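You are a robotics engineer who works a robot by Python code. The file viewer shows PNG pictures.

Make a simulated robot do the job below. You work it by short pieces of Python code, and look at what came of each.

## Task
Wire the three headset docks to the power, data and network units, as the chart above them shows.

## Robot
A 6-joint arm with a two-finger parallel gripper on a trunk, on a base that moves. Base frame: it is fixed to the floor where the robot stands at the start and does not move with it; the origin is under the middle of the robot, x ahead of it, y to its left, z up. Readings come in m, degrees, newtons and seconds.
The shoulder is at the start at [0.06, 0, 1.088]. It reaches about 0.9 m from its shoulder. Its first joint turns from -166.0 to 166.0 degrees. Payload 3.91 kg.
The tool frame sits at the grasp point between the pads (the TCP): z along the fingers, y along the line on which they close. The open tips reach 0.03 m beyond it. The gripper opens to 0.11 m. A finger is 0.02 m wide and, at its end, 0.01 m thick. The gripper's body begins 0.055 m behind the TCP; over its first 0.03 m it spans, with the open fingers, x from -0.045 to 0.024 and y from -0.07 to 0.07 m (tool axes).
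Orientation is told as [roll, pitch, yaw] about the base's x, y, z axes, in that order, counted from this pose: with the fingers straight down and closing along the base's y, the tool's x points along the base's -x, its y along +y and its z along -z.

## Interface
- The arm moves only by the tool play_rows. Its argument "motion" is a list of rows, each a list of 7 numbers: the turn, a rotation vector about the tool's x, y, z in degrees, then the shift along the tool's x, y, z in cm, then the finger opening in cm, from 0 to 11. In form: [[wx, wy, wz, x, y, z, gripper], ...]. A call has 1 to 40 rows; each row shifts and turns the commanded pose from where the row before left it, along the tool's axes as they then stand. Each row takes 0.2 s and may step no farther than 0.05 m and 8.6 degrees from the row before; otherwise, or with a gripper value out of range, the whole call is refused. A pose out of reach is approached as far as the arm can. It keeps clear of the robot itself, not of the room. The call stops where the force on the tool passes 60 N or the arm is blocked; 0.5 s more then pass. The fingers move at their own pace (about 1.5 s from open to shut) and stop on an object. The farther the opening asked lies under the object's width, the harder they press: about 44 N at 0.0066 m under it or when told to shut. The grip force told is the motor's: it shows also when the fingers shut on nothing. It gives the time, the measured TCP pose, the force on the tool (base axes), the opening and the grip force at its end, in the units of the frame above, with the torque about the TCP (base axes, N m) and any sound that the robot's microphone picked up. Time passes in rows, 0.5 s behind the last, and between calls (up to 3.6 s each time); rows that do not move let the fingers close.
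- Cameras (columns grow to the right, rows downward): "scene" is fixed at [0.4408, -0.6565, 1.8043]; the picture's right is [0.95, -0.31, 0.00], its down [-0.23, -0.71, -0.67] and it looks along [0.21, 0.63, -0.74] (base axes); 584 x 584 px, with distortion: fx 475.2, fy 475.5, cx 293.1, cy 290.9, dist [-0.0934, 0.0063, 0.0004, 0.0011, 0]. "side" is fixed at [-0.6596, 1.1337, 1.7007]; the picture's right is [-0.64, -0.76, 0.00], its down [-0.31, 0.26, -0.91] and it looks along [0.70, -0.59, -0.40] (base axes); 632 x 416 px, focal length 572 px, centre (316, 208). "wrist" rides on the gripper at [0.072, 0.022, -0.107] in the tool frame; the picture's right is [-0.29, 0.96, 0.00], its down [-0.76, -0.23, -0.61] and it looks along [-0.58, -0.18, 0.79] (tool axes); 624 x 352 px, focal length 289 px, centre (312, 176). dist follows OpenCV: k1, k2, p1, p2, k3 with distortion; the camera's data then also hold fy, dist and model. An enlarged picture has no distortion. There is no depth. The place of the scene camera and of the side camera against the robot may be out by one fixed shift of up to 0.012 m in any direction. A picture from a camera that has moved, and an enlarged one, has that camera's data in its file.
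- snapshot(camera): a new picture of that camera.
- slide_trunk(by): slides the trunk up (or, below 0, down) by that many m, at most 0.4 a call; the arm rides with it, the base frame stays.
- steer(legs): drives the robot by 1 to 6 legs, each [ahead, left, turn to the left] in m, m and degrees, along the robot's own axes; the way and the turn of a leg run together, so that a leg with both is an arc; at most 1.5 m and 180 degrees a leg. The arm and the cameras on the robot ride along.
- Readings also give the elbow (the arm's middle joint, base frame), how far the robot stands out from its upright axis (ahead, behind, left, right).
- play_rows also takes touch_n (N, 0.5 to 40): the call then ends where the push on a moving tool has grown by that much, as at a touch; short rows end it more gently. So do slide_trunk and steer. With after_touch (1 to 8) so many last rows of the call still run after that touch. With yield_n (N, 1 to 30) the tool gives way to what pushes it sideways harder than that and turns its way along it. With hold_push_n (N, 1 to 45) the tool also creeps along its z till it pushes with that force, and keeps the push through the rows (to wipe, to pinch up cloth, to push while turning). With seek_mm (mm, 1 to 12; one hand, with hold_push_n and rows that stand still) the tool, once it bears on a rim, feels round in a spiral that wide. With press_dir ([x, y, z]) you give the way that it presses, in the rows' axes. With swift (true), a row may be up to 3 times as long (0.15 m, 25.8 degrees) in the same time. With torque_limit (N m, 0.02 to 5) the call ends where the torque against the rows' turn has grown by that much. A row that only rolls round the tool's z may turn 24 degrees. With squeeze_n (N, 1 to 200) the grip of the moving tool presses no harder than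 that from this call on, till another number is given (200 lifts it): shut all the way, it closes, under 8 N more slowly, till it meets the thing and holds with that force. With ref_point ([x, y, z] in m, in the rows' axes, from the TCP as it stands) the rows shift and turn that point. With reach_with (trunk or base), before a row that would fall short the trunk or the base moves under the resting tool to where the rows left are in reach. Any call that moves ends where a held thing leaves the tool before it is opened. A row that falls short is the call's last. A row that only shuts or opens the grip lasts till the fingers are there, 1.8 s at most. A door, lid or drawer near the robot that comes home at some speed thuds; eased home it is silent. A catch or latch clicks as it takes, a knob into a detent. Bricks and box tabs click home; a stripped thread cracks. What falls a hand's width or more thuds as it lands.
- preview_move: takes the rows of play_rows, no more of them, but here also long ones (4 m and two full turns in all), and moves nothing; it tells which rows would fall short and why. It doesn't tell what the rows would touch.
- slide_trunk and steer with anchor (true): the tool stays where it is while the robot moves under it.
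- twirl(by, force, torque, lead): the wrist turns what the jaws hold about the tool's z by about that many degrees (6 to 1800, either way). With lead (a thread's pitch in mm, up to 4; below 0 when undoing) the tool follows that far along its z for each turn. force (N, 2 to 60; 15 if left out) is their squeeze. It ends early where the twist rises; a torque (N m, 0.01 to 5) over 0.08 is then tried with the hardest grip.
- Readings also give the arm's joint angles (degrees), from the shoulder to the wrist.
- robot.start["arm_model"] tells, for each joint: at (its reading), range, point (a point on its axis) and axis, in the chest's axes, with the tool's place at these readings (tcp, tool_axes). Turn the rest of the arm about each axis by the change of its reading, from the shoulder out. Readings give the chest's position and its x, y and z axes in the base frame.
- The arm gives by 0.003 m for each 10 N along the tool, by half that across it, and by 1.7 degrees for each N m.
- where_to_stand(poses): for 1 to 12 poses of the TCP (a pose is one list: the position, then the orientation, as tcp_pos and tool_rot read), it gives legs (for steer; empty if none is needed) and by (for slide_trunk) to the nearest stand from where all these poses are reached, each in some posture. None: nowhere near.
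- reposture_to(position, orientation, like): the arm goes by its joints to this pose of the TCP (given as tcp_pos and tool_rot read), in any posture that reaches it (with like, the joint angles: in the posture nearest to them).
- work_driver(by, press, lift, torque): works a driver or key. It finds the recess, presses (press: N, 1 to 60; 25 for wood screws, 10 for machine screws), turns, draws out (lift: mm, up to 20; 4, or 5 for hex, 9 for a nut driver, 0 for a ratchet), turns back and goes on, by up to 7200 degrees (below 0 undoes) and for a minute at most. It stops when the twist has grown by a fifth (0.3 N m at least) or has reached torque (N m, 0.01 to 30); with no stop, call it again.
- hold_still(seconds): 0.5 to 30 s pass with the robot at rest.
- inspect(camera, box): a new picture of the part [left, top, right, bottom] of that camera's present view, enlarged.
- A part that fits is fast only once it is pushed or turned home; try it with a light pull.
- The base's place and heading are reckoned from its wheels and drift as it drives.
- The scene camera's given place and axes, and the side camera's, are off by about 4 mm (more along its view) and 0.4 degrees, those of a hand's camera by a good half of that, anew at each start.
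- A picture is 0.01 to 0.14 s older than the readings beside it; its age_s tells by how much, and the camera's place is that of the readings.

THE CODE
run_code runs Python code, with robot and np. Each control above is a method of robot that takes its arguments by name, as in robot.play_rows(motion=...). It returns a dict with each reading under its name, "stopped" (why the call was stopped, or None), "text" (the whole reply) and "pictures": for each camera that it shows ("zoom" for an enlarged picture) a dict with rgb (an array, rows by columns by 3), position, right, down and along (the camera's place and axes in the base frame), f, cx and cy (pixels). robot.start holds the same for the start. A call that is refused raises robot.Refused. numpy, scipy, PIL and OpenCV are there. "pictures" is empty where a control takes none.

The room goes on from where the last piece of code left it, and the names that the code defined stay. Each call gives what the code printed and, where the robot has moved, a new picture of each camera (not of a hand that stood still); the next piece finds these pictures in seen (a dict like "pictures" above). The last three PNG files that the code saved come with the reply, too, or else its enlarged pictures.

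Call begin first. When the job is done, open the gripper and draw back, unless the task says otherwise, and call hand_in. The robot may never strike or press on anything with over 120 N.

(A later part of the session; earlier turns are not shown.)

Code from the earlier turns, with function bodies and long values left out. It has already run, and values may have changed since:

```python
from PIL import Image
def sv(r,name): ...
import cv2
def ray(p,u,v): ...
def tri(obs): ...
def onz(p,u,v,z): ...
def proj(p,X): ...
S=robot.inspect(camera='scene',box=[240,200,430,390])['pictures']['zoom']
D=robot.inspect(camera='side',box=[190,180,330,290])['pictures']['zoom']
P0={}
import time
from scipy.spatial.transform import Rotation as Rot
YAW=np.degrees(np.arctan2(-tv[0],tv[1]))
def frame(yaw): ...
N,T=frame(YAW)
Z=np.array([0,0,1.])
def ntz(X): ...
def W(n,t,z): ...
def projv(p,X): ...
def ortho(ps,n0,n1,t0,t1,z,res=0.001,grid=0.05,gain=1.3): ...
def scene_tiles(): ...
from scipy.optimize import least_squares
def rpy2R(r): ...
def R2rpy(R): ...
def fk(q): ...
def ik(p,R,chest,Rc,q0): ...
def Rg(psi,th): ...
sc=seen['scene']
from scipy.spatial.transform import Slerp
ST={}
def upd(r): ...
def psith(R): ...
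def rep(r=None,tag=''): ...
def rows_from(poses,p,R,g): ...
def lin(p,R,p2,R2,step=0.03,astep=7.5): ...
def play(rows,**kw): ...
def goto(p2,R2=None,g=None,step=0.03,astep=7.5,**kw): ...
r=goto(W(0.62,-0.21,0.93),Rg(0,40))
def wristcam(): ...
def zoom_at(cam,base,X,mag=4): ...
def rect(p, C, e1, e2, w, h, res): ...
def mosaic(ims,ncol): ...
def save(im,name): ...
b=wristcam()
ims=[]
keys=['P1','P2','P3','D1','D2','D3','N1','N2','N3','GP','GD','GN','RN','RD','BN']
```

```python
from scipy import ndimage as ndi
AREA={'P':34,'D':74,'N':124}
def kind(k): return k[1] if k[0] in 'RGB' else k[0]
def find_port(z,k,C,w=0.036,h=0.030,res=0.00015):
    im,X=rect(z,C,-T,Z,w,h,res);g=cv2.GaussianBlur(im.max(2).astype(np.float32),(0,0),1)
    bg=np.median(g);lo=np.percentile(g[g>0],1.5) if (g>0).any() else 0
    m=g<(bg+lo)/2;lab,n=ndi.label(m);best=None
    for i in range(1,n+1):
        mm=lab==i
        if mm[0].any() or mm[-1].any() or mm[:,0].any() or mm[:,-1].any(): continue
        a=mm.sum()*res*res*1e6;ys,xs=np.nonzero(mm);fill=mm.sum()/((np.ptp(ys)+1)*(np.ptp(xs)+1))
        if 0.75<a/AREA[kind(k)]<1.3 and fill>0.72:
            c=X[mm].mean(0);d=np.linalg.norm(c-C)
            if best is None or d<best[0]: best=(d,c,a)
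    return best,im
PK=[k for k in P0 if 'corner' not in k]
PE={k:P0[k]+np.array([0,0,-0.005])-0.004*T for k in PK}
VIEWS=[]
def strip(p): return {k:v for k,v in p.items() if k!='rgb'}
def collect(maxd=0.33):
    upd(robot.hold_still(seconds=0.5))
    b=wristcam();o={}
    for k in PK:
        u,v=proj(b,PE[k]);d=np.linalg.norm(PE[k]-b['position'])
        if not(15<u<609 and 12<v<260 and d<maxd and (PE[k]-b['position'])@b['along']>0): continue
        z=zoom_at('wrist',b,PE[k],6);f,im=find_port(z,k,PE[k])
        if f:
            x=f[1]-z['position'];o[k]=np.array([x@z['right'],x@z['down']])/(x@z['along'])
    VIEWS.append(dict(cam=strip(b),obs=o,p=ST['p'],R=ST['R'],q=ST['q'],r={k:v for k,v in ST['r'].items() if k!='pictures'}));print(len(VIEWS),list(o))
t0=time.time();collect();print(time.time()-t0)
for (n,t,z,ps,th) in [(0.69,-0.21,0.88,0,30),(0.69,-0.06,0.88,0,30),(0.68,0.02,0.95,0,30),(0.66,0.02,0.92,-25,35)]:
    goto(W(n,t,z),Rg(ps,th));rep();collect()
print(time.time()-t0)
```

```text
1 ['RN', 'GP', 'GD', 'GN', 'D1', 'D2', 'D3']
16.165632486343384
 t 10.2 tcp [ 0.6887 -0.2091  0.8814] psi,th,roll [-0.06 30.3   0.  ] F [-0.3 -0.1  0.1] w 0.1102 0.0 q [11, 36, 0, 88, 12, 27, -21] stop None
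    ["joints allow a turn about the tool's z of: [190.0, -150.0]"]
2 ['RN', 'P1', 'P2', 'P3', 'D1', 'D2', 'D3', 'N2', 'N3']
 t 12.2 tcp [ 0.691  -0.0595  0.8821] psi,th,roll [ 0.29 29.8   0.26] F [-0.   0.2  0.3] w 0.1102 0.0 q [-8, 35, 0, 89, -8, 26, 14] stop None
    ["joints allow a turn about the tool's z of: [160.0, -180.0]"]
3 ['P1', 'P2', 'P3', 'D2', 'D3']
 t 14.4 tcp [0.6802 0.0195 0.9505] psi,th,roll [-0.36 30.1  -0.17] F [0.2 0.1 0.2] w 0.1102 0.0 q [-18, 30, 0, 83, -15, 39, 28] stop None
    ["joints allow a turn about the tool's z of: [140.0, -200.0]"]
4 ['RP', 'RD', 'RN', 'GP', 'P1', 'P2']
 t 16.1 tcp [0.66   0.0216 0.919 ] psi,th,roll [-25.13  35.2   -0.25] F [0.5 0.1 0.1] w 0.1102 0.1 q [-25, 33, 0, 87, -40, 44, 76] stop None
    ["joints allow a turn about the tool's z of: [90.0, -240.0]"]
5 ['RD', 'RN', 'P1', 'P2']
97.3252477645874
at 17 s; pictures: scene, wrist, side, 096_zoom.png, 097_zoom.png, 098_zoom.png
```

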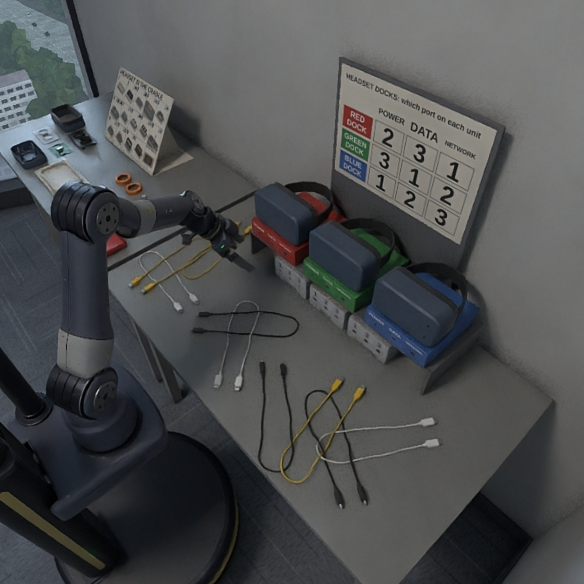

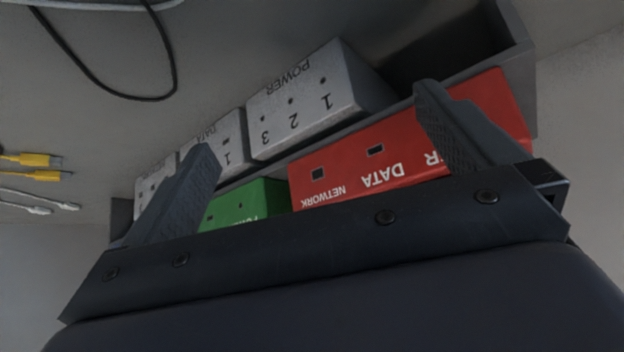

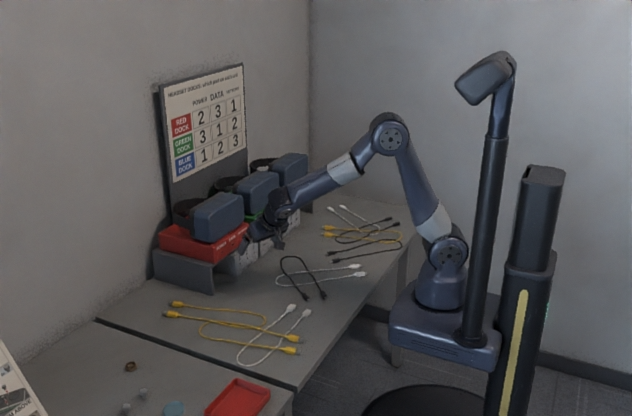

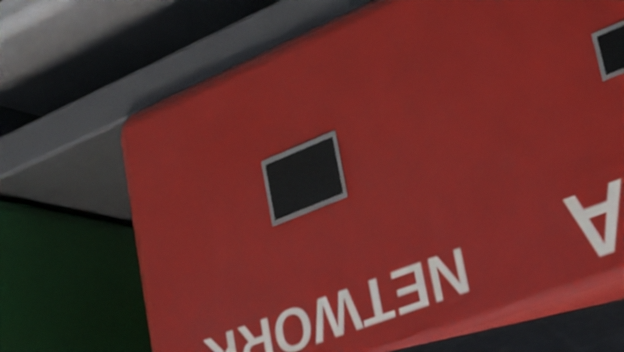

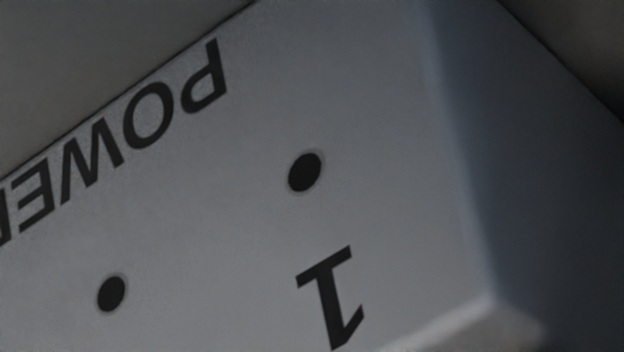

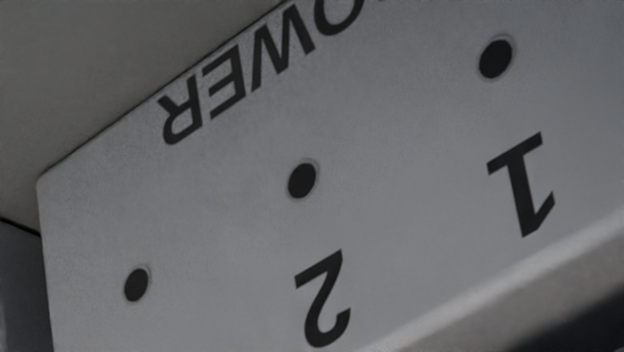

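```python
ST['cp']=ST['p'].copy();ST['cR']=ST['R'].copy()
def playposes(poses,**kw):
    rows=rows_from(poses,ST['cp'],ST['cR'],ST['g'])
    r=play(rows,**kw)
    ST['cp'],ST['cR']=poses[-1][0].copy(),poses[-1][1].copy()
    if r['stopped'] or np.linalg.norm(ST['cp']-ST['p'])>0.008:
        print('  RESYNC',r['stopped'],ntz(ST['p']-ST['cp']));ST['cp']=ST['p'].copy();ST['cR']=ST['R'].copy()
    return r
def goto(p2,R2=None,g=None,step=0.03,astep=7.5,**kw):
    if g is not None: ST['g']=g
    if R2 is None: R2=ST['cR']
    return playposes(lin(ST['cp'],ST['cR'],p2,R2,step,astep),**kw)
def fkw(r):
    a,b=fk(np.array(r['joint angles']));A=np.array(r['chest axes']).T
    return np.array(r['chest position'])+A@a,A@b
def cmp():
    a,b=fk(ST['q']);Rc=Rot.from_euler('z',24.0,degrees=True).as_matrix();pf=np.array([0.1275,-0.077,0.9582])+Rc@a
    print('  meas-cmd',(ntz(ST['p']-ST['cp'])*1000).round(1),np.degrees(Rot.from_matrix(ST['R']@ST['cR'].T).as_rotvec()).round(2),'fk-cmd',(ntz(pf-ST['cp'])*1000).round(1),np.degrees(Rot.from_matrix(Rc@b@ST['cR'].T).as_rotvec()).round(2),ST['r']['chest position'])
for (n,t,z,ps,th) in [(0.66,-0.12,0.92,25,35),(0.68,-0.21,0.96,0,30),(0.66,-0.3,0.92,-25,25),(0.69,-0.36,0.87,0,30),(0.68,-0.44,0.95,0,30),(0.66,-0.42,0.92,25,35),(0.66,-0.33,0.90,10,45)]:
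    goto(W(n,t,z),Rg(ps,th));collect(0.27);cmp();VIEWS[-1]['cp']=ST['cp'];VIEWS[-1]['cR']=ST['cR']
save(wristcam()['rgb'],'a.png')
```

```text
6 ['RN', 'GP', 'GD']
  meas-cmd [ 1.5 -1.4 -0.3] [-0.17  0.26  0.1 ] fk-cmd [ 0.7 -0.7  0.4] [0.04 0.17 0.2 ] [0.1283, -0.0762, 0.9596]
7 ['GP', 'GD', 'GN']
  meas-cmd [ 1.6 -1.7 -1.1] [-0.    0.22 -0.01] fk-cmd [ 1.1 -0.4 -0.9] [0.1  0.1  0.21] [0.1284, -0.0762, 0.9596]
8 ['GD']
  meas-cmd [ 0.7 -0.7 -0.8] [0.09 0.2  0.18] fk-cmd [ 1.  -0.6  0. ] [0.22 0.2  0.2 ] [0.1284, -0.0763, 0.9596]
9 ['GD', 'D2', 'D3', 'N1', 'N2', 'N3']
  meas-cmd [ 0.2 -2.3 -1.9] [ 0.08  0.03 -0.11] fk-cmd [ 1.8 -0.8 -1.3] [0.11 0.11 0.1 ] [0.1286, -0.0765, 0.9596]
10 ['BP', 'BD', 'BN']
  meas-cmd [ 0.3 -1.6 -1.1] [ 0.08  0.03 -0.11] fk-cmd [ 1.2 -0.2 -1.7] [0.13 0.12 0.01] [0.1286, -0.0767, 0.9596]
11 ['BP', 'BD']
  meas-cmd [ 1.9 -1.5 -3.6] [ 0.29  0.18 -0.23] fk-cmd [ 1.6 -0.1 -2.6] [ 0.38  0.15 -0.04] [0.1274, -0.0766, 0.9578]
12 ['GN', 'BP', 'N1']
  meas-cmd [ 1.4 -0.8 -1.3] [0.36 0.36 0.13] fk-cmd [ 1.5  0.2 -0.3] [0.39 0.33 0.2 ] [0.1273, -0.0764, 0.9578]
at 30 s; pictures: scene, wrist, side, a.png
```

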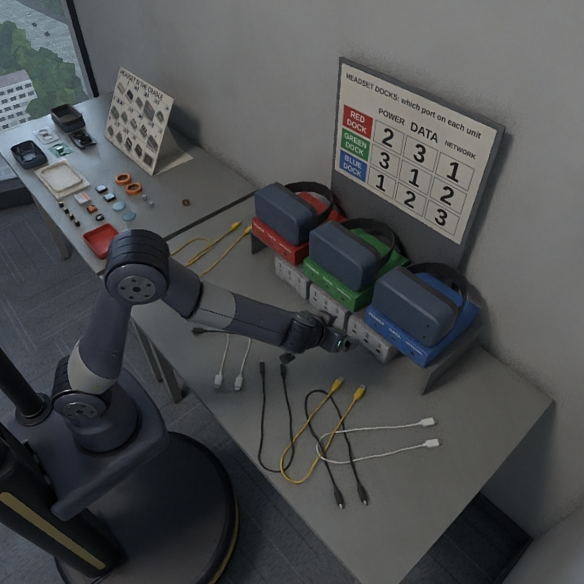

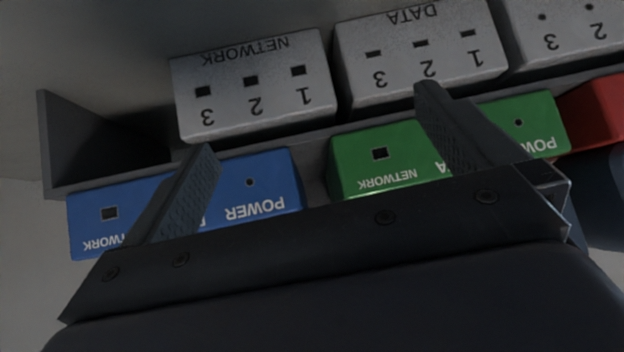

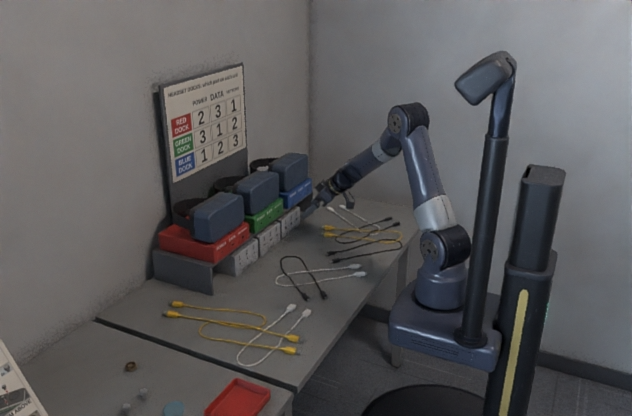

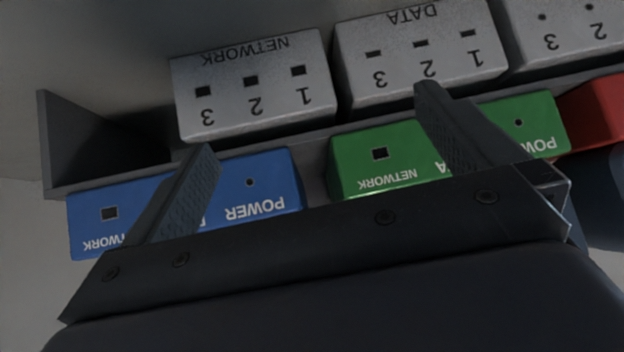

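```python
v=VIEWS[0];c=v['cam'];Rcam=np.column_stack([c['right'],c['down'],c['along']])
print([ (v['R'].T@(v['cam']['position']-v['p'])).round(4) for v in VIEWS[:4]])
CR0=Rot.from_matrix([v['R'].T@np.column_stack([v['cam']['right'],v['cam']['down'],v['cam']['along']]) for v in VIEWS]).mean().as_matrix()
CP0=np.mean([v['R'].T@(v['cam']['position']-v['p']) for v in VIEWS],0);print(CP0,CR0)
RC=Rot.from_euler('z',24.0,degrees=True).as_matrix();CH=np.array([0.1275,-0.077,0.9582])
def pose_fk(q):
    a,b=fk(np.array(q));return CH+RC@a,RC@b
def pose_src(v,src):
    if src=='meas': return v['p'],v['R']
    if src=='fk': return pose_fk(v['q'])
    if src=='fkz':
        p,R=pose_fk(v['q']);return p+Z*(v['r']['chest position'][2]-CH[2]),R
    if src=='fkw': return fkw(v['r'])
    if src=='cmd': return v['cp'],v['cR']
def ports_of(x):
    n0,yw,zl,zu,tl,tu,sl,gl,su,gu=x;Nn,Tt=frame(yw);o={}
    for i,a in enumerate('PDN'):
        for j in range(3): o[a+str(j+1)]=n0*Nn+(tl-(i-1)*gl-(j-1)*sl)*Tt+zl*Z
    for i,a in enumerate('RGB'):
        for j,b in enumerate('PDN'): o[a+b]=n0*Nn+(tu-(i-1)*gu-(j-1)*su)*Tt+zu*Z
    return o
def bundle(src,views,show=False):
    def f(x,full=False):
        Pp=ports_of(x[6:]);res=[];CRx=CR0@Rot.from_rotvec(x[3:6]).as_matrix();pv=[]
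        for v in views:
            p,R=pose_src(v,src);o=p+R@(CP0+x[:3]);Rw=R@CRx;rr=[]
            for k,xy in v['obs'].items():
                y=Rw.T@(Pp[k]-o);rr.append((y[:2]-xy*y[2])*1000)
            res+=rr;pv.append(np.mean(rr,0))
        if full: return np.array(res),np.array(pv)
        return np.r_[np.ravel(res),x[:3]/0.003*0.5,x[3:6]/0.005*0.5]
    x0=np.r_[np.zeros(6),0.769,YAW,0.795,0.881,-0.218,-0.218,0.042,0.15,0.058,0.225]
    s=least_squares(f,x0);res,pv=f(s.x,True);print(src,'rms',res.std().round(2),'cam',(s.x[:3]*1000).round(1),np.degrees(s.x[3:6]).round(2),s.x[6:])
    if show: print(pv.round(1).tolist())
    return s.x
for src in ['meas','fk','fkz','fkw']: bundle(src,VIEWS,True)
for src in ['meas','fk','fkz','cmd']: bundle(src,VIEWS[5:],True)
```

```text
[array([ 0.0722,  0.0222, -0.1059]), array([ 0.0704,  0.0215, -0.1065]), array([ 0.0708,  0.0219, -0.1071]), array([ 0.0718,  0.0217, -0.1069])]
[ 0.0715  0.0215 -0.1065] [[-0.2908 -0.7599 -0.5814]
 [ 0.9568 -0.2305 -0.1772]
 [ 0.0006 -0.6078  0.7941]]
meas rms 0.38 cam [-2.6  0.4 -3.2] [0.35 0.21 0.12] [ 0.766  23.4529  0.7986  0.8853 -0.2105 -0.2108  0.042   0.1501  0.058   0.225 ]
[[0.5, -0.2], [-0.1, 0.3], [-0.2, 0.3], [0.4, -0.5], [-0.3, 0.3], [-0.6, 0.0], [0.2, -0.2], [-0.3, 0.2], [-0.2, -0.1], [0.0, -0.7], [-0.1, 0.8], [-0.2, 0.3]]
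fk rms 0.23 cam [ 0.2  0.4 -1.6] [0.07 0.12 0.08] [ 0.7645 23.5308  0.798   0.8839 -0.2108 -0.2111  0.0418  0.1496  0.058   0.2247]
[[-0.2, 0.1], [0.1, 0.4], [-0.0, -0.2], [-0.1, -0.0], [0.1, -0.0], [0.0, -0.4], [-0.0, 0.0], [-0.0, -0.3], [-0.2, -0.2], [0.1, 0.0], [0.0, 0.2], [0.3, -0.2]]
fkz rms 0.54 cam [ 1.1 -0.2  0.5] [ 0.04  0.2  -0.  ] [ 0.7644 23.7085  0.796   0.8822 -0.2135 -0.2137  0.0418  0.1496  0.0581  0.2247]
[[-0.2, 0.2], [0.4, 0.8], [-0.0, 0.0], [-0.1, 0.2], [0.1, -0.2], [-0.3, -1.4], [0.0, -0.7], [-0.2, -0.6], [-0.5, -0.8], [0.2, -0.3], [-0.1, 1.1], [0.3, 0.3]]
fkw rms 0.64 cam [ 0.9 -1.6 -0.3] [-0.02  0.27 -0.01] [ 0.7657 23.6478  0.7958  0.8824 -0.215  -0.2153  0.042   0.1504  0.0582  0.2255]
[[0.0, 0.1], [0.1, 1.0], [0.1, 0.0], [-0.0, 0.3], [-0.1, -0.2], [0.2, -1.9], [0.3, -0.9], [0.2, -0.5], [-0.3, -1.1], [0.4, -0.2], [-0.8, 1.5], [-0.1, 0.5]]
meas rms 0.33 cam [-0.9  0.9 -1.4] [0.18 0.01 0.13] [ 0.7659 23.5042  0.7966  0.8831 -0.2113 -0.2117  0.0422  0.1504  0.0583  0.2253]
[[-0.1, -0.1], [0.5, -0.2], [-0.3, 0.4], [-0.0, 0.1], [0.0, -0.5], [-0.1, 0.7], [-0.1, 0.1]]
fk rms 0.22 cam [ 0.5  0.1 -1. ] [0.06 0.08 0.11] [ 0.7648 23.4607  0.7978  0.8833 -0.2107 -0.2106  0.0416  0.1491  0.058   0.2248]
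[[-0.1, -0.3], [-0.0, 0.2], [0.0, -0.1], [-0.1, 0.1], [-0.0, 0.0], [0.0, 0.2], [0.2, -0.1]]
fkz rms 0.45 cam [ 2.6 -0.6  3.7] [ 0.03 -0.11  0.16] [ 0.7668 23.2792  0.7937  0.879  -0.2093 -0.2094  0.0418  0.1495  0.0582  0.2249]
[[-0.3, -0.8], [0.3, 0.1], [0.2, 0.1], [-0.1, -0.1], [-0.0, -0.4], [-0.1, 1.0], [0.2, 0.6]]
cmd rms 0.44 cam [2.  2.4 2.9] [0.33 0.05 0.03] [ 0.7614 23.9166  0.7935  0.8793 -0.2139 -0.2144  0.0414  0.1496  0.0583  0.2248]
[[-0.1, 0.3], [-0.1, -0.2], [0.3, -0.0], [-0.3, 0.1], [0.1, -0.0], [-0.4, -0.5], [1.0, -0.1]]
at 30 s; pictures: none, as the robot has not moved
```

```python
xb=bundle('fk',VIEWS)
PORT=ports_of(xb[6:]);YAW=xb[7];N,T=frame(YAW)
CP=CP0+xb[:3];CR=CR0@Rot.from_rotvec(xb[3:6]).as_matrix()
for k in PORT: print(k,ntz(PORT[k]))
def upd(r):
    ST['r']=r;ST['q']=np.array(r['joint angles']);ST['p'],ST['R']=pose_fk(ST['q']);ST['pm']=np.array(r['tcp_pos']);ST['w']=r['gripper_width']
    if np.linalg.norm(ST['pm']-ST['p'])>0.006: print('  !! fk differs from reading',ntz(ST['pm']-ST['p']),r['chest position'],r['trunk travel left (down, up)'],r['robot x, y, heading'])
    return r
SKIP=('time','tcp_pos','tool_rot','force','moment','gripper_width','grip_force','joint angles','elbow','trunk travel left (down, up)','robot x, y, heading','stands out','chest position','chest axes',"joints allow a turn about the tool's z of")
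def rep(tag=''):
    r=ST['r']
    print(tag,'t',r['time'],'tcp',ntz(ST['p']),'ptr',np.round(psith(ST['R']),1),'F',ntz(np.array(r['force'])).round(1),'w',r['gripper_width'],r['grip_force'],'q',np.round(r['joint angles']).astype(int).tolist(),'stop',r['stopped'])
    ex=[l for l in r['text'].split('\n') if not l.split(':')[0] in SKIP]
    if ex: print('     ',ex)
def fixcam(p):
    p=dict(p);p['position']=ST['p']+ST['R']@CP;Rw=ST['R']@CR;p['right'],p['down'],p['along']=Rw.T;return p
WB=strip(wristcam());WB['rgb']=np.zeros((352,624,3),np.uint8)
def wsnap(): return fixcam(wristcam())
def wzoom(X,mag=4): return fixcam(zoom_at('wrist',fixcam(WB),X,mag))
def settle(p,R,n=2,tol=0.0003):
    # correct the command until the joint-angle pose is the wanted one
    for i in range(n):
        e=p-ST['p'];dR=R@ST['R'].T
        if np.linalg.norm(e)<tol and Rot.from_matrix(dR).magnitude()<0.003: break
        playposes([(ST['cp']+e,dR@ST['cR'])]*2)
        ST['cp']=ST['cp']-e;ST['cR']=dR.T@ST['cR']
upd(robot.hold_still(seconds=0.5))
goto(W(0.65,-0.28,0.86),Rg(0,30),g=3);goto(W(0.65,-0.28,0.805));settle(W(0.65,-0.28,0.805),Rg(0,30));rep()
r=goto(W(0.65,-0.28,0.782),step=0.001,touch_n=3);rep()
upd(robot.hold_still(seconds=1));rep()
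save(wsnap()['rgb'],'a.png')
sb=robot.start['pictures']['scene'];sd=robot.start['pictures']['side']
save(zoom_at('scene',sb,ST['p'],6)['rgb'],'b.png');save(zoom_at('side',sd,ST['p'],6)['rgb'],'c.png')
```

```text
fk rms 0.23 cam [ 0.2  0.4 -1.6] [0.07 0.12 0.08] [ 0.7645 23.5308  0.798   0.8839 -0.2108 -0.2111  0.0418  0.1496  0.058   0.2247]
P1 [ 0.7645 -0.0193  0.798 ]
P2 [ 0.7645 -0.0612  0.798 ]
P3 [ 0.7645 -0.103   0.798 ]
D1 [ 0.7645 -0.169   0.798 ]
D2 [ 0.7645 -0.2108  0.798 ]
D3 [ 0.7645 -0.2526  0.798 ]
N1 [ 0.7645 -0.3186  0.798 ]
N2 [ 0.7645 -0.3604  0.798 ]
N3 [ 0.7645 -0.4023  0.798 ]
RP [0.7645 0.0716 0.8839]
RD [0.7645 0.0137 0.8839]
RN [ 0.7645 -0.0443  0.8839]
GP [ 0.7645 -0.1531  0.8839]
GD [ 0.7645 -0.2111  0.8839]
GN [ 0.7645 -0.269   0.8839]
BP [ 0.7645 -0.3778  0.8839]
BD [ 0.7645 -0.4358  0.8839]
BN [ 0.7645 -0.4937  0.8839]
 t 33.9 tcp [ 0.6494 -0.2797  0.804 ] ptr [ 0.1 30.  -0.2] F [ 1.   0.3 -0.6] w 0.0296 0.1 q [22, 42, 0, 94, 36, 18, -54] stop None
  RESYNC stopped in row 16: the force on the tool changed by as much as was asked; the commanded pose now lies on the row's line, as far along as the tool got [-0.0007 -0.0003  0.0097]
 t 37.7 tcp [ 0.6493 -0.2803  0.7917] ptr [ 0.1 30.  -0.1] F [ 0.5 -0.1  0.7] w 0.0296 0.0 q [22, 44, 0, 95, 39, 17, -57] stop stopped in row 16: the force on the tool changed by as much as was asked; the commanded pose now lies on the row's line, as far along as the tool got
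      ["stopped in row 16: the force on the tool changed by as much as was asked; the commanded pose now lies on the row's line, as far along as the tool got"]
 t 38.7 tcp [ 0.6494 -0.2802  0.7917] ptr [ 0.1 30.  -0.1] F [0.7 0.3 0.5] w 0.0296 0.2 q [22, 44, 0, 95, 40, 17, -57] stop None
      ['mean force: [0.51, 0.58, 0.46]']
at 39 s; pictures: scene, wrist, side, a.png, b.png, c.png
```

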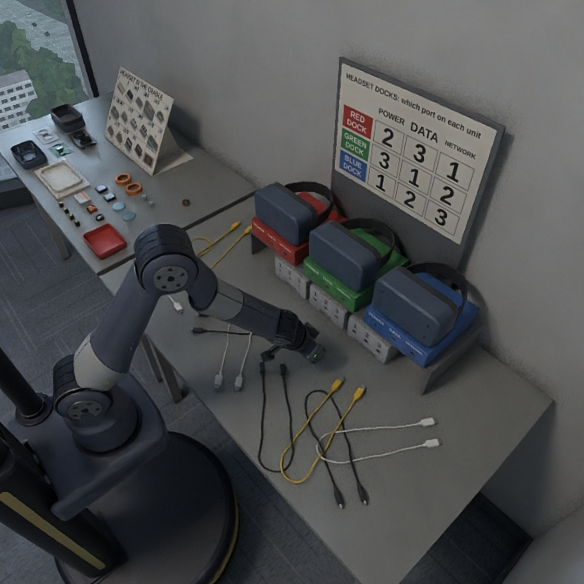

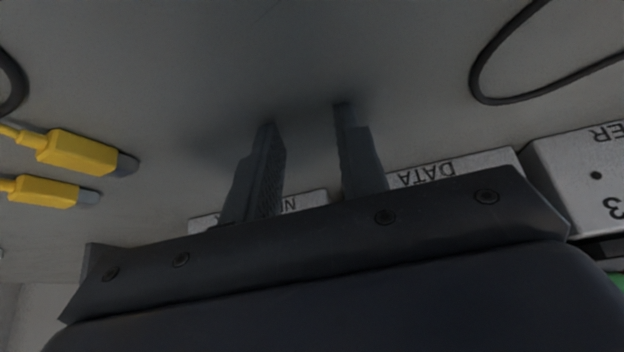

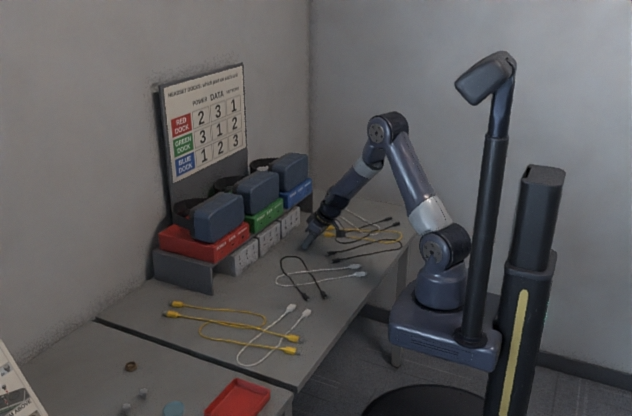

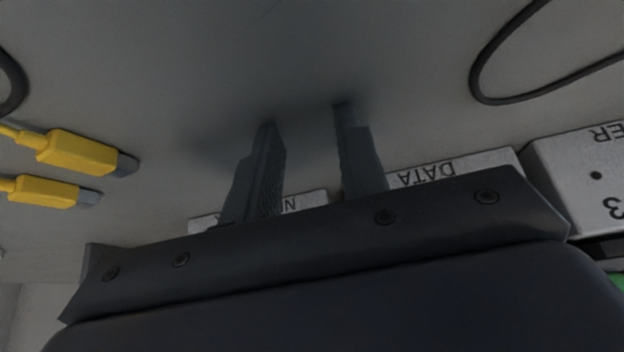

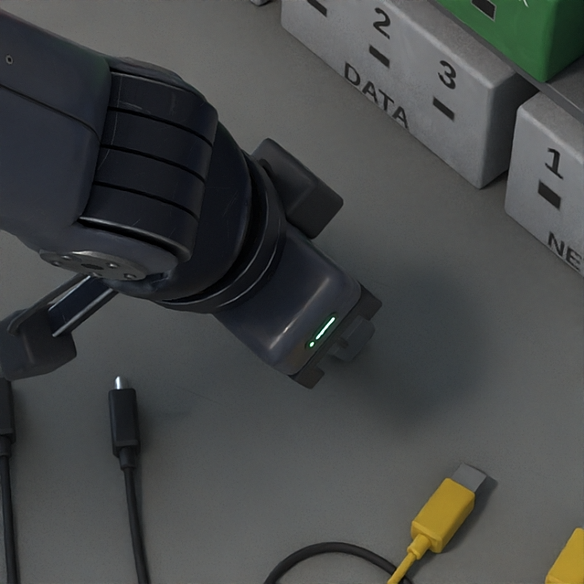

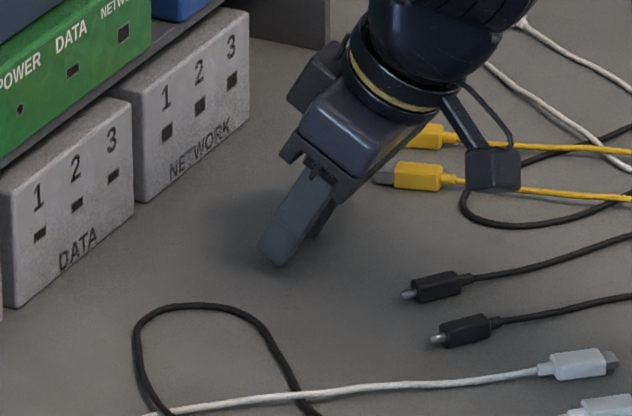

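```python
ZT=0.7607
Ya=W(0.635,-0.392,0.767)
y1=wzoom(Ya,3.5);save(y1['rgb'],'a.png')
goto(W(0.65,-0.28,0.84),g=5)
goto(W(0.63,-0.392,0.85),Rg(12,10));upd(robot.hold_still(seconds=0.5));rep()
y2=wzoom(Ya,4);save(y2['rgb'],'b.png')
im,X=rect(y2,W(0.635,-0.392,ZT+0.013),-T,N,0.06,0.08,0.000125);save(im,'c.png')
```

```text
t 41.3 tcp [ 0.6294 -0.3917  0.8497] ptr [12.   9.7  0.1] F [ 0.2 -0.4  0.3] w 0.0496 0.0 q [32, 46, 0, 71, 8, 56, -48] stop None
      ['mean force: [-0.03, 0.12, -0.01]']
at 41 s; pictures: scene, wrist, side, a.png, b.png, c.png
```

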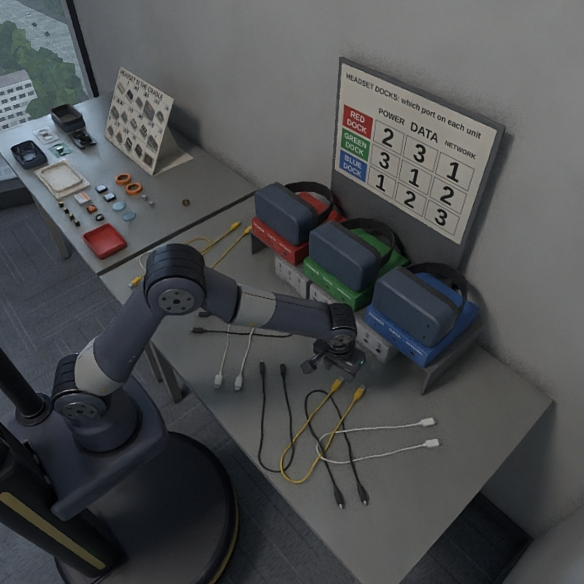

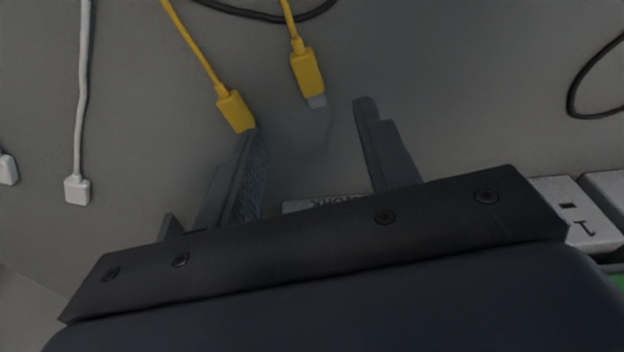

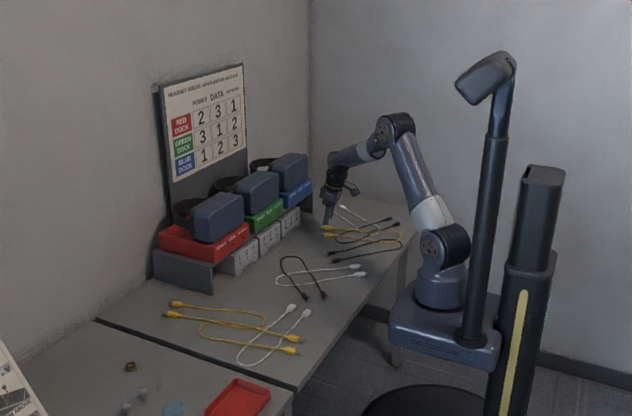

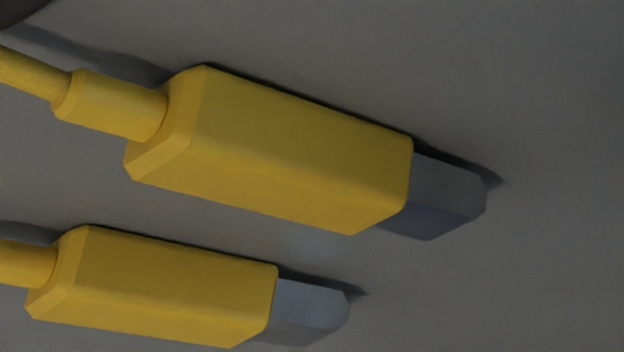

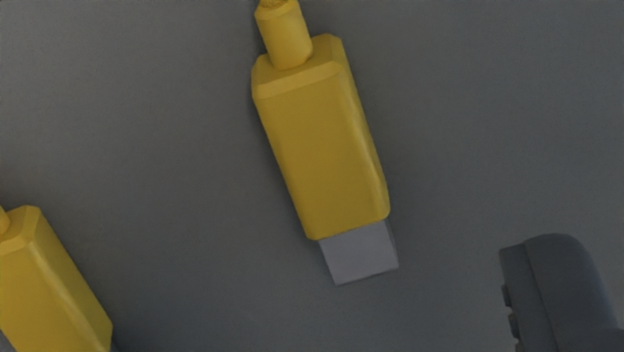

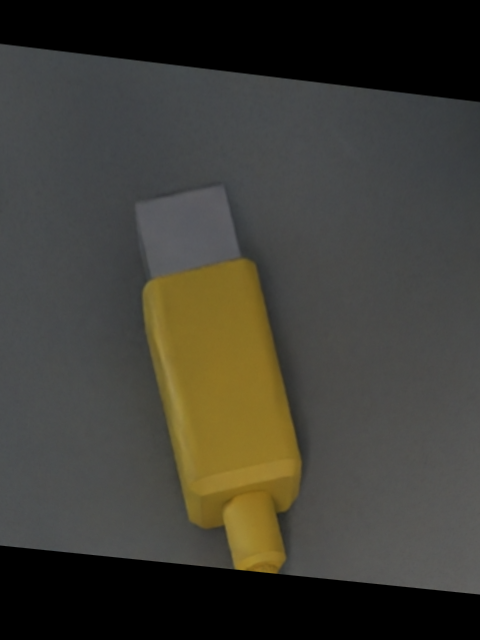

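```python
from scipy.spatial import ConvexHull
def ring(w,h,r,s):
    o=[]
    for k,(a,b) in enumerate([(1,1),(-1,1),(-1,-1),(1,-1)]):
        for an in np.radians(np.linspace(0,90,4)+90*k): o.append([s,a*(w/2-r)+r*np.cos(an),b*(h/2-r)+r*np.sin(an)])
    return np.array(o)
def parts(d):
    L,w,h,r,Ln,wn,hn,rn=[d[k]/1000 for k in ('L','w','h','r','Ln','wn','hn','rn')];c=0.0012
    body=np.vstack([ring(w,h,r,0),ring(w,h,r,-L+c),ring(w-2*c,h-2*c,max(r-c,1e-4),-L)])
    c=0.001
    nose=np.vstack([ring(wn,hn,rn,0),ring(wn,hn,rn,Ln-c),ring(wn-2*c,hn-2*c,max(rn-c,1e-4),Ln)])
    rel=np.vstack([ring(.007,.007,.0034,-L),ring(.006,.006,.0029,-L-0.01)])
    return body,nose,rel
DIM={'N':dict(L=28,w=15,h=13,r=2,Ln=14,wn=11.7,hn=8,rn=0.3),'D':dict(L=28,w=18,h=10,r=2,Ln=12,wn=12,hn=4.5,rn=0.3),'P':dict(L=28,w=12,h=12,r=3,Ln=10,wn=5.5,hn=5.5,rn=2.7)}
def Rp(psi,pitch=0,roll=0): return Rot.from_euler('ZYX',[psi+YAW,-pitch,roll],degrees=True).as_matrix()
def pj(p,X):
    u,v,d=projv(p,X);return np.stack([u-0.5,v-0.5],-1)
def inside(poly,q,m=0): return cv2.pointPolygonTest(poly.astype(np.float32),(float(q[0]),float(q[1])),True)>-m
def finger_polys(p,w):
    o=[]
    for s in (1,-1):
        for (z0,z1,th) in [(0.03,0.0,0.0105),(0.0,-0.06,0.017)]:
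            X=np.array([[x,s*(w/2+y),z] for x in(-0.0105,0.0105) for y in (0,th) for z in (z0,z1)])
            q=pj(p,ST_of(p)[0]+X@ST_of(p)[1].T);o.append(q[ConvexHull(q).vertices])
    return o
def ST_of(p):
    Rw=np.column_stack([p['right'],p['down'],p['along']])@CR.T;return p['position']-Rw@CP,Rw
def outline(p,O,R,d,occ=(),sp=7):
    ps=parts(d);qs=[pj(p,O+x@R.T) for x in ps];hv=[ConvexHull(q).vertices for q in qs];po=[q[h] for q,h in zip(qs,hv)];S=[]
    H,Wd=p['rgb'].shape[:2]
    for i in (0,1):
        h=hv[i];acc=0
        for a,b in zip(h,np.roll(h,-1)):
            e=qs[i][b]-qs[i][a];l=np.linalg.norm(e)
            if l<1e-6: continue
            nr=np.array([e[1],-e[0]])/l
            for s in np.arange(acc,l,sp):
                q=qs[i][a]+e*s/l
                if not(6<q[0]<Wd-7 and 6<q[1]<H-7) or inside(po[2],q,3) or (i==1 and inside(po[0],q,3)) or any(inside(o,q,4) for o in occ): continue
                S.append((i,a,b,s/l,q,nr))
            acc=(acc-l)%sp
    return S,po
def edges(p,S,rng,lab):
    out=[];ss=np.arange(-rng,rng+.01,0.5)
    for (i,a,b,f,q,nr) in S:
        tg=np.array([-nr[1],nr[0]]);Q=q+ss[:,None,None]*nr+np.array([-2,0,2])[None,:,None]*tg
        v=cv2.remap(lab,Q[...,0].astype(np.float32),Q[...,1].astype(np.float32),cv2.INTER_LINEAR,borderMode=cv2.BORDER_REPLICATE).mean(1)
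        g=np.linalg.norm(np.gradient(v,axis=0),axis=1);gw=g*np.exp(-0.5*(ss/rng)**2);j=gw.argmax()
        if g[j]>0.35 and 0<j<len(ss)-1: out.append((i,a,b,f,q+ss[j]*nr,nr,min(g[j]/1.5,1)))
    return out
def tolab(p):
    l=cv2.cvtColor(np.ascontiguousarray(p['rgb']),cv2.COLOR_RGB2LAB).astype(np.float32);l[...,1:]*=1.5
    return cv2.GaussianBlur(l,(0,0),1.2)
def fit(views,x0,model,rngs=(30,16,8,5,4),prior=None,occs=None):
    x=np.array(x0,float);labs=[tolab(p) for p in views];occs=occs or [()]*len(views)
    for rng in rngs:
        O,R,d=model(x);E=[edges(p,outline(p,O,R,d,oc)[0],rng,l) for p,l,oc in zip(views,labs,occs)]
        Ar=[[np.array([e[k] for e in Ev]) for k in range(7)] for Ev in E]
        def f(x):
            O,R,d=model(x);ps=parts(d);res=[]
            for p,A in zip(views,Ar):
                if len(A[0])==0: continue
                qs=np.array([pj(p,O+y@R.T) for y in ps[:2]]);q=qs[A[0],A[1]]*(1-A[3][:,None])+qs[A[0],A[2]]*A[3][:,None]
                res.append(((q-A[4])*A[5]).sum(1)*A[6])
            if prior is not None: res.append((x-np.array(x0))/np.array(prior))
            return np.concatenate(res)
        s=least_squares(f,x,loss='soft_l1' if rng>8 else 'cauchy',f_scale=max(1,rng/6));x=s.x
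    return x,np.median(abs(s.fun)),len(s.fun)
def draw(p,O,R,d,occ=(),gain=1.5):
    im=np.clip(p['rgb']*gain,0,255).astype(np.uint8);S,po=outline(p,O,R,d,occ)
    for s in S: cv2.circle(im,tuple(np.round(s[4]).astype(int).tolist()),1,(255,0,0) if s[0]==0 else (0,255,255),-1)
    for o in occ: cv2.polylines(im,[np.round(o).astype(np.int32)],True,(0,160,0),1)
    return im
KS=('L','w','h','Ln','wn','hn')
def mfree(kd):
    def m(x):
        d=dict(DIM[kd]);d.update(dict(zip(KS,x[4:])));return W(x[0]/1000,x[1]/1000,x[2]/1000),Rp(x[3]),d
    return m
x,e,n=fit([y1,y2],[639,-386,767.2,12,28,15,13,14,11.7,8],mfree('N'),prior=[10,10,5,10,3,3,3,3,1,1]);print(x,e,n)
save(mosaic([draw(p,*mfree('N')(x)) for p in (y1,y2)],2),'a.png')
```

```text
[ 641.9554 -386.7346  766.8363   13.3073   27.3031   14.8512   12.5223   11.3564   11.5486    8.8911] 0.4781211092976043 224
at 41 s; pictures: a.png
```

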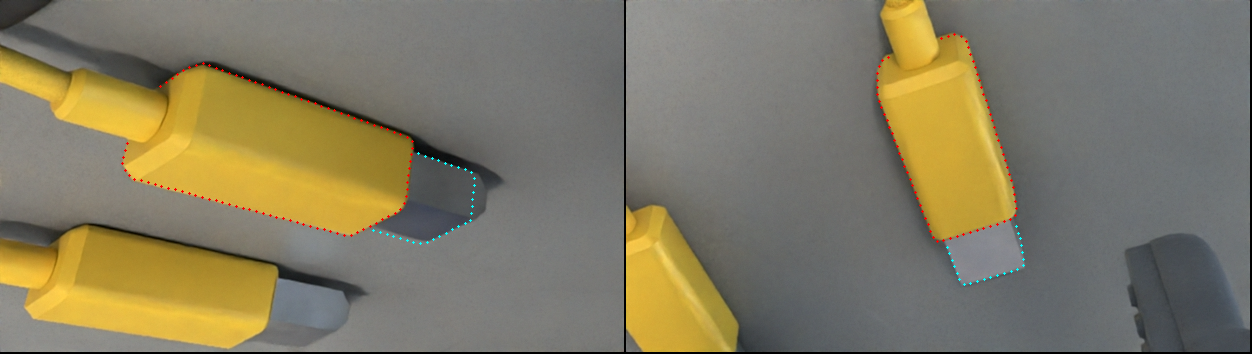

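```python
print('headset dots',[ntz(tri([(S,*a),(D,*b)])[0]) for a,b in [((154,78),(240,94)),((156,112),(243,141)),((226,131),(298,57)),((227,166),(300,102))]])
DIM['N'].update(L=27.3,w=14.9,h=12.5,Ln=12.5,wn=11.7,hn=8.2)
TH=30
def hvec(psi): return np.cos(np.radians(psi))*N+np.sin(np.radians(psi))*T
def grasp_pose(O,psi,back=0.004,clear=0.0008,th=TH):
    t=np.radians(th);p=O-(0.01*np.cos(t)+0.03*np.sin(t)+back)*hvec(psi);p[2]=ZT+0.01*np.sin(t)+0.03*np.cos(t)+clear
    return p,Rg(psi,th)
def mflat(kd):
    return lambda x:(W(x[0]/1000,x[1]/1000,ZT+DIM[kd]['h']/2000),Rp(x[2]),DIM[kd])
def locate(kd,x0,mag=4,rngs=(40,25,14,8,5,4)):
    O,R,d=mflat(kd)(x0);z=wzoom(O-0.01*R[:,0],mag);occ=finger_polys(z,ST['w'])
    x,e,n=fit([z],x0,mflat(kd),rngs=rngs,occs=[occ],prior=[20,20,30]);print('plug',x.round(1),'res',round(e,2),n)
    return x,z,draw(z,*mflat(kd)(x),occ)
def still(n=3,**kw): return playposes([(ST['cp'],ST['cR'])]*n,**kw)
def grip(g,n=2,**kw):
    ST['g']=g;return still(n,**kw)
xp=np.array([642,-386.7,13.3])
p,R=grasp_pose(mflat('N')(xp)[0],xp[2])
goto(p+0.02*Z,R,g=3.2);still();settle(p+0.02*Z,R);rep()
xp,z,im1=locate('N',xp)
p,R=grasp_pose(mflat('N')(xp)[0],xp[2])
goto(p+0.012*Z,R);goto(p,R,step=0.002,touch_n=6);rep()
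x2,z,im2=locate('N',xp)
save(mosaic([im1,im2],2),'a.png')
```

```text
headset dots [array([ 0.7807, -0.0515,  0.9896]), array([ 0.7818, -0.0517,  0.948 ]), array([ 0.7812, -0.1419,  0.9889]), array([ 0.7827, -0.1428,  0.9469])]
 t 44.1 tcp [ 0.6149 -0.3936  0.8125] ptr [13.3 30.2 -0.2] F [-0.2 -0.  -0.1] w 0.0317 0.1 q [39, 46, 0, 86, 42, 36, -84] stop None
plug [ 641.9 -387.2   12.8] res 0.47 93
 t 46.6 tcp [ 0.6149 -0.3932  0.7922] ptr [12.8 30.1 -0.1] F [-0.4  0.2  0.5] w 0.0317 0.1 q [39, 48, 0, 86, 44, 34, -86] stop None
plug [ 640.7 -386.8   12.5] res 0.5 92
at 47 s; pictures: scene, wrist, side, a.png
```

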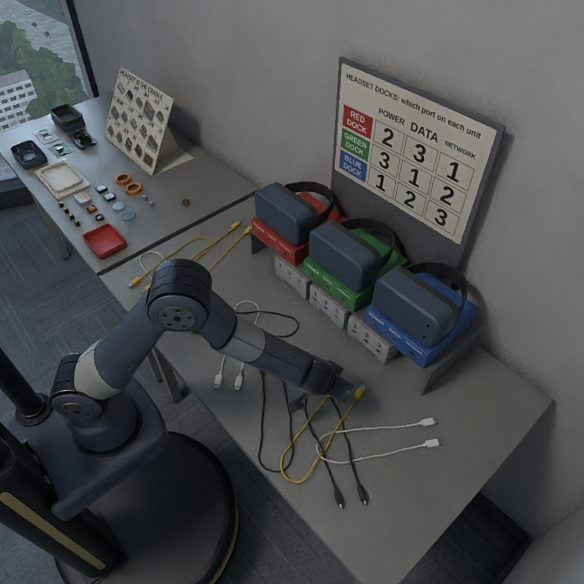

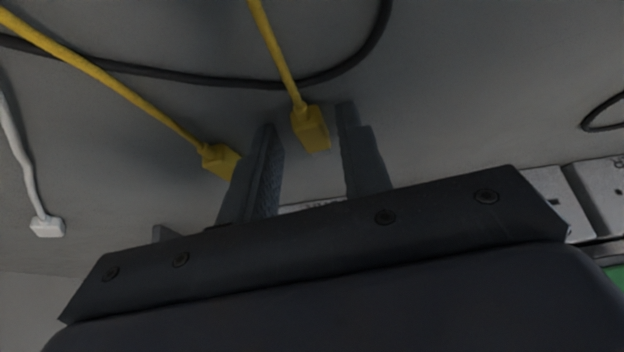

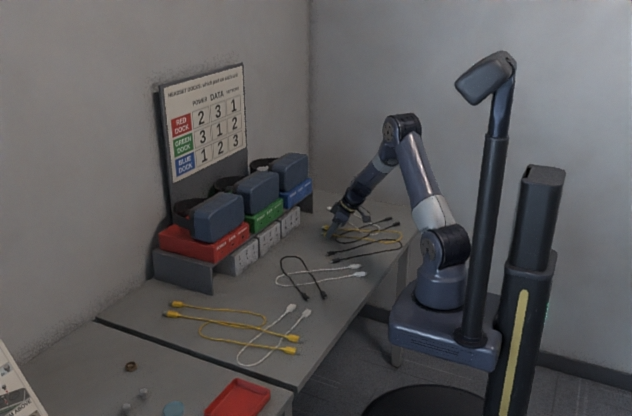

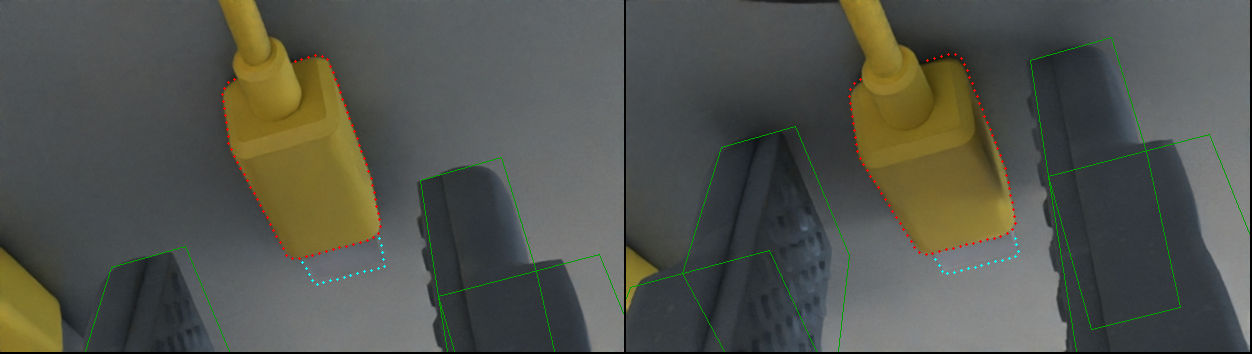

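```python
grip(0,1);still(3);rep('closed')
x3,z,im1=locate('N',xp,rngs=(20,10,6,4))
def to_tool(O,R): return ST['R'].T@(O-ST['p']),ST['R'].T@R
HO,HR=to_tool(*mflat('N')(x3)[:2]);print('in hand',HO*1000)
goto(ST['cp']+0.035*Z,step=0.01);still();rep('lifted')
def mhand(kd,HO,HR):
    def m(x):
        R=ST['R']@HR;return ST['p']+ST['R']@HO+R@np.array(x[:3])/1000,R@Rot.from_euler('ZYX',[x[3],-x[4],x[5]],degrees=True).as_matrix(),DIM[kd]
    return m
def inhand(kd,mag=5,prior=(0.3,0.5,0.5,1,2,2)):
    m=mhand(kd,HO,HR);O,R,d=m(np.zeros(6));z=wzoom(O-0.006*R[:,0],mag);occ=finger_polys(z,ST['w']+0.002)
    x,e,n=fit([z],np.zeros(6),m,rngs=(20,10,6,4),occs=[occ],prior=prior);print('in-hand shift (along,left,up,yaw,pitch,roll)',x.round(1),'res',round(e,2),n)
    return x,z,draw(z,*m(x),occ)
xh,z,im2=inhand('N')
save(mosaic([im1,im2],2),'a.png')
O=ST['p']+ST['R']@HO
save(zoom_at('scene',sb,O,8)['rgb'],'b.png');save(zoom_at('side',sd,O,8)['rgb'],'c.png')
```

```text
closed t 48.1 tcp [ 0.6149 -0.3935  0.793 ] ptr [12.8 30.1 -0.2] F [ 0.2 -0.4  0.8] w 0.0137 44.4 q [39, 48, 0, 86, 44, 34, -86] stop None
      ['mean force: [0.13, -0.2, 0.24]']
plug [ 642.5 -388.4   13.1] res 0.73 31
in hand [-11.133   -1.0893  36.5943]
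lifted t 49.9 tcp [ 0.615  -0.3934  0.828 ] ptr [12.8 30.1 -0.1] F [ 0.  -0.2  0.1] w 0.0137 44.1 q [39, 44, 0, 85, 40, 38, -81] stop None
      ['mean force: [-0.14, 0.09, -0.24]']
in-hand shift (along,left,up,yaw,pitch,roll) [ 0.  -0.  -0.3 -0.1 -1.1 -0.8] res 0.44 48
at 50 s; pictures: scene, wrist, side, a.png, b.png, c.png
```

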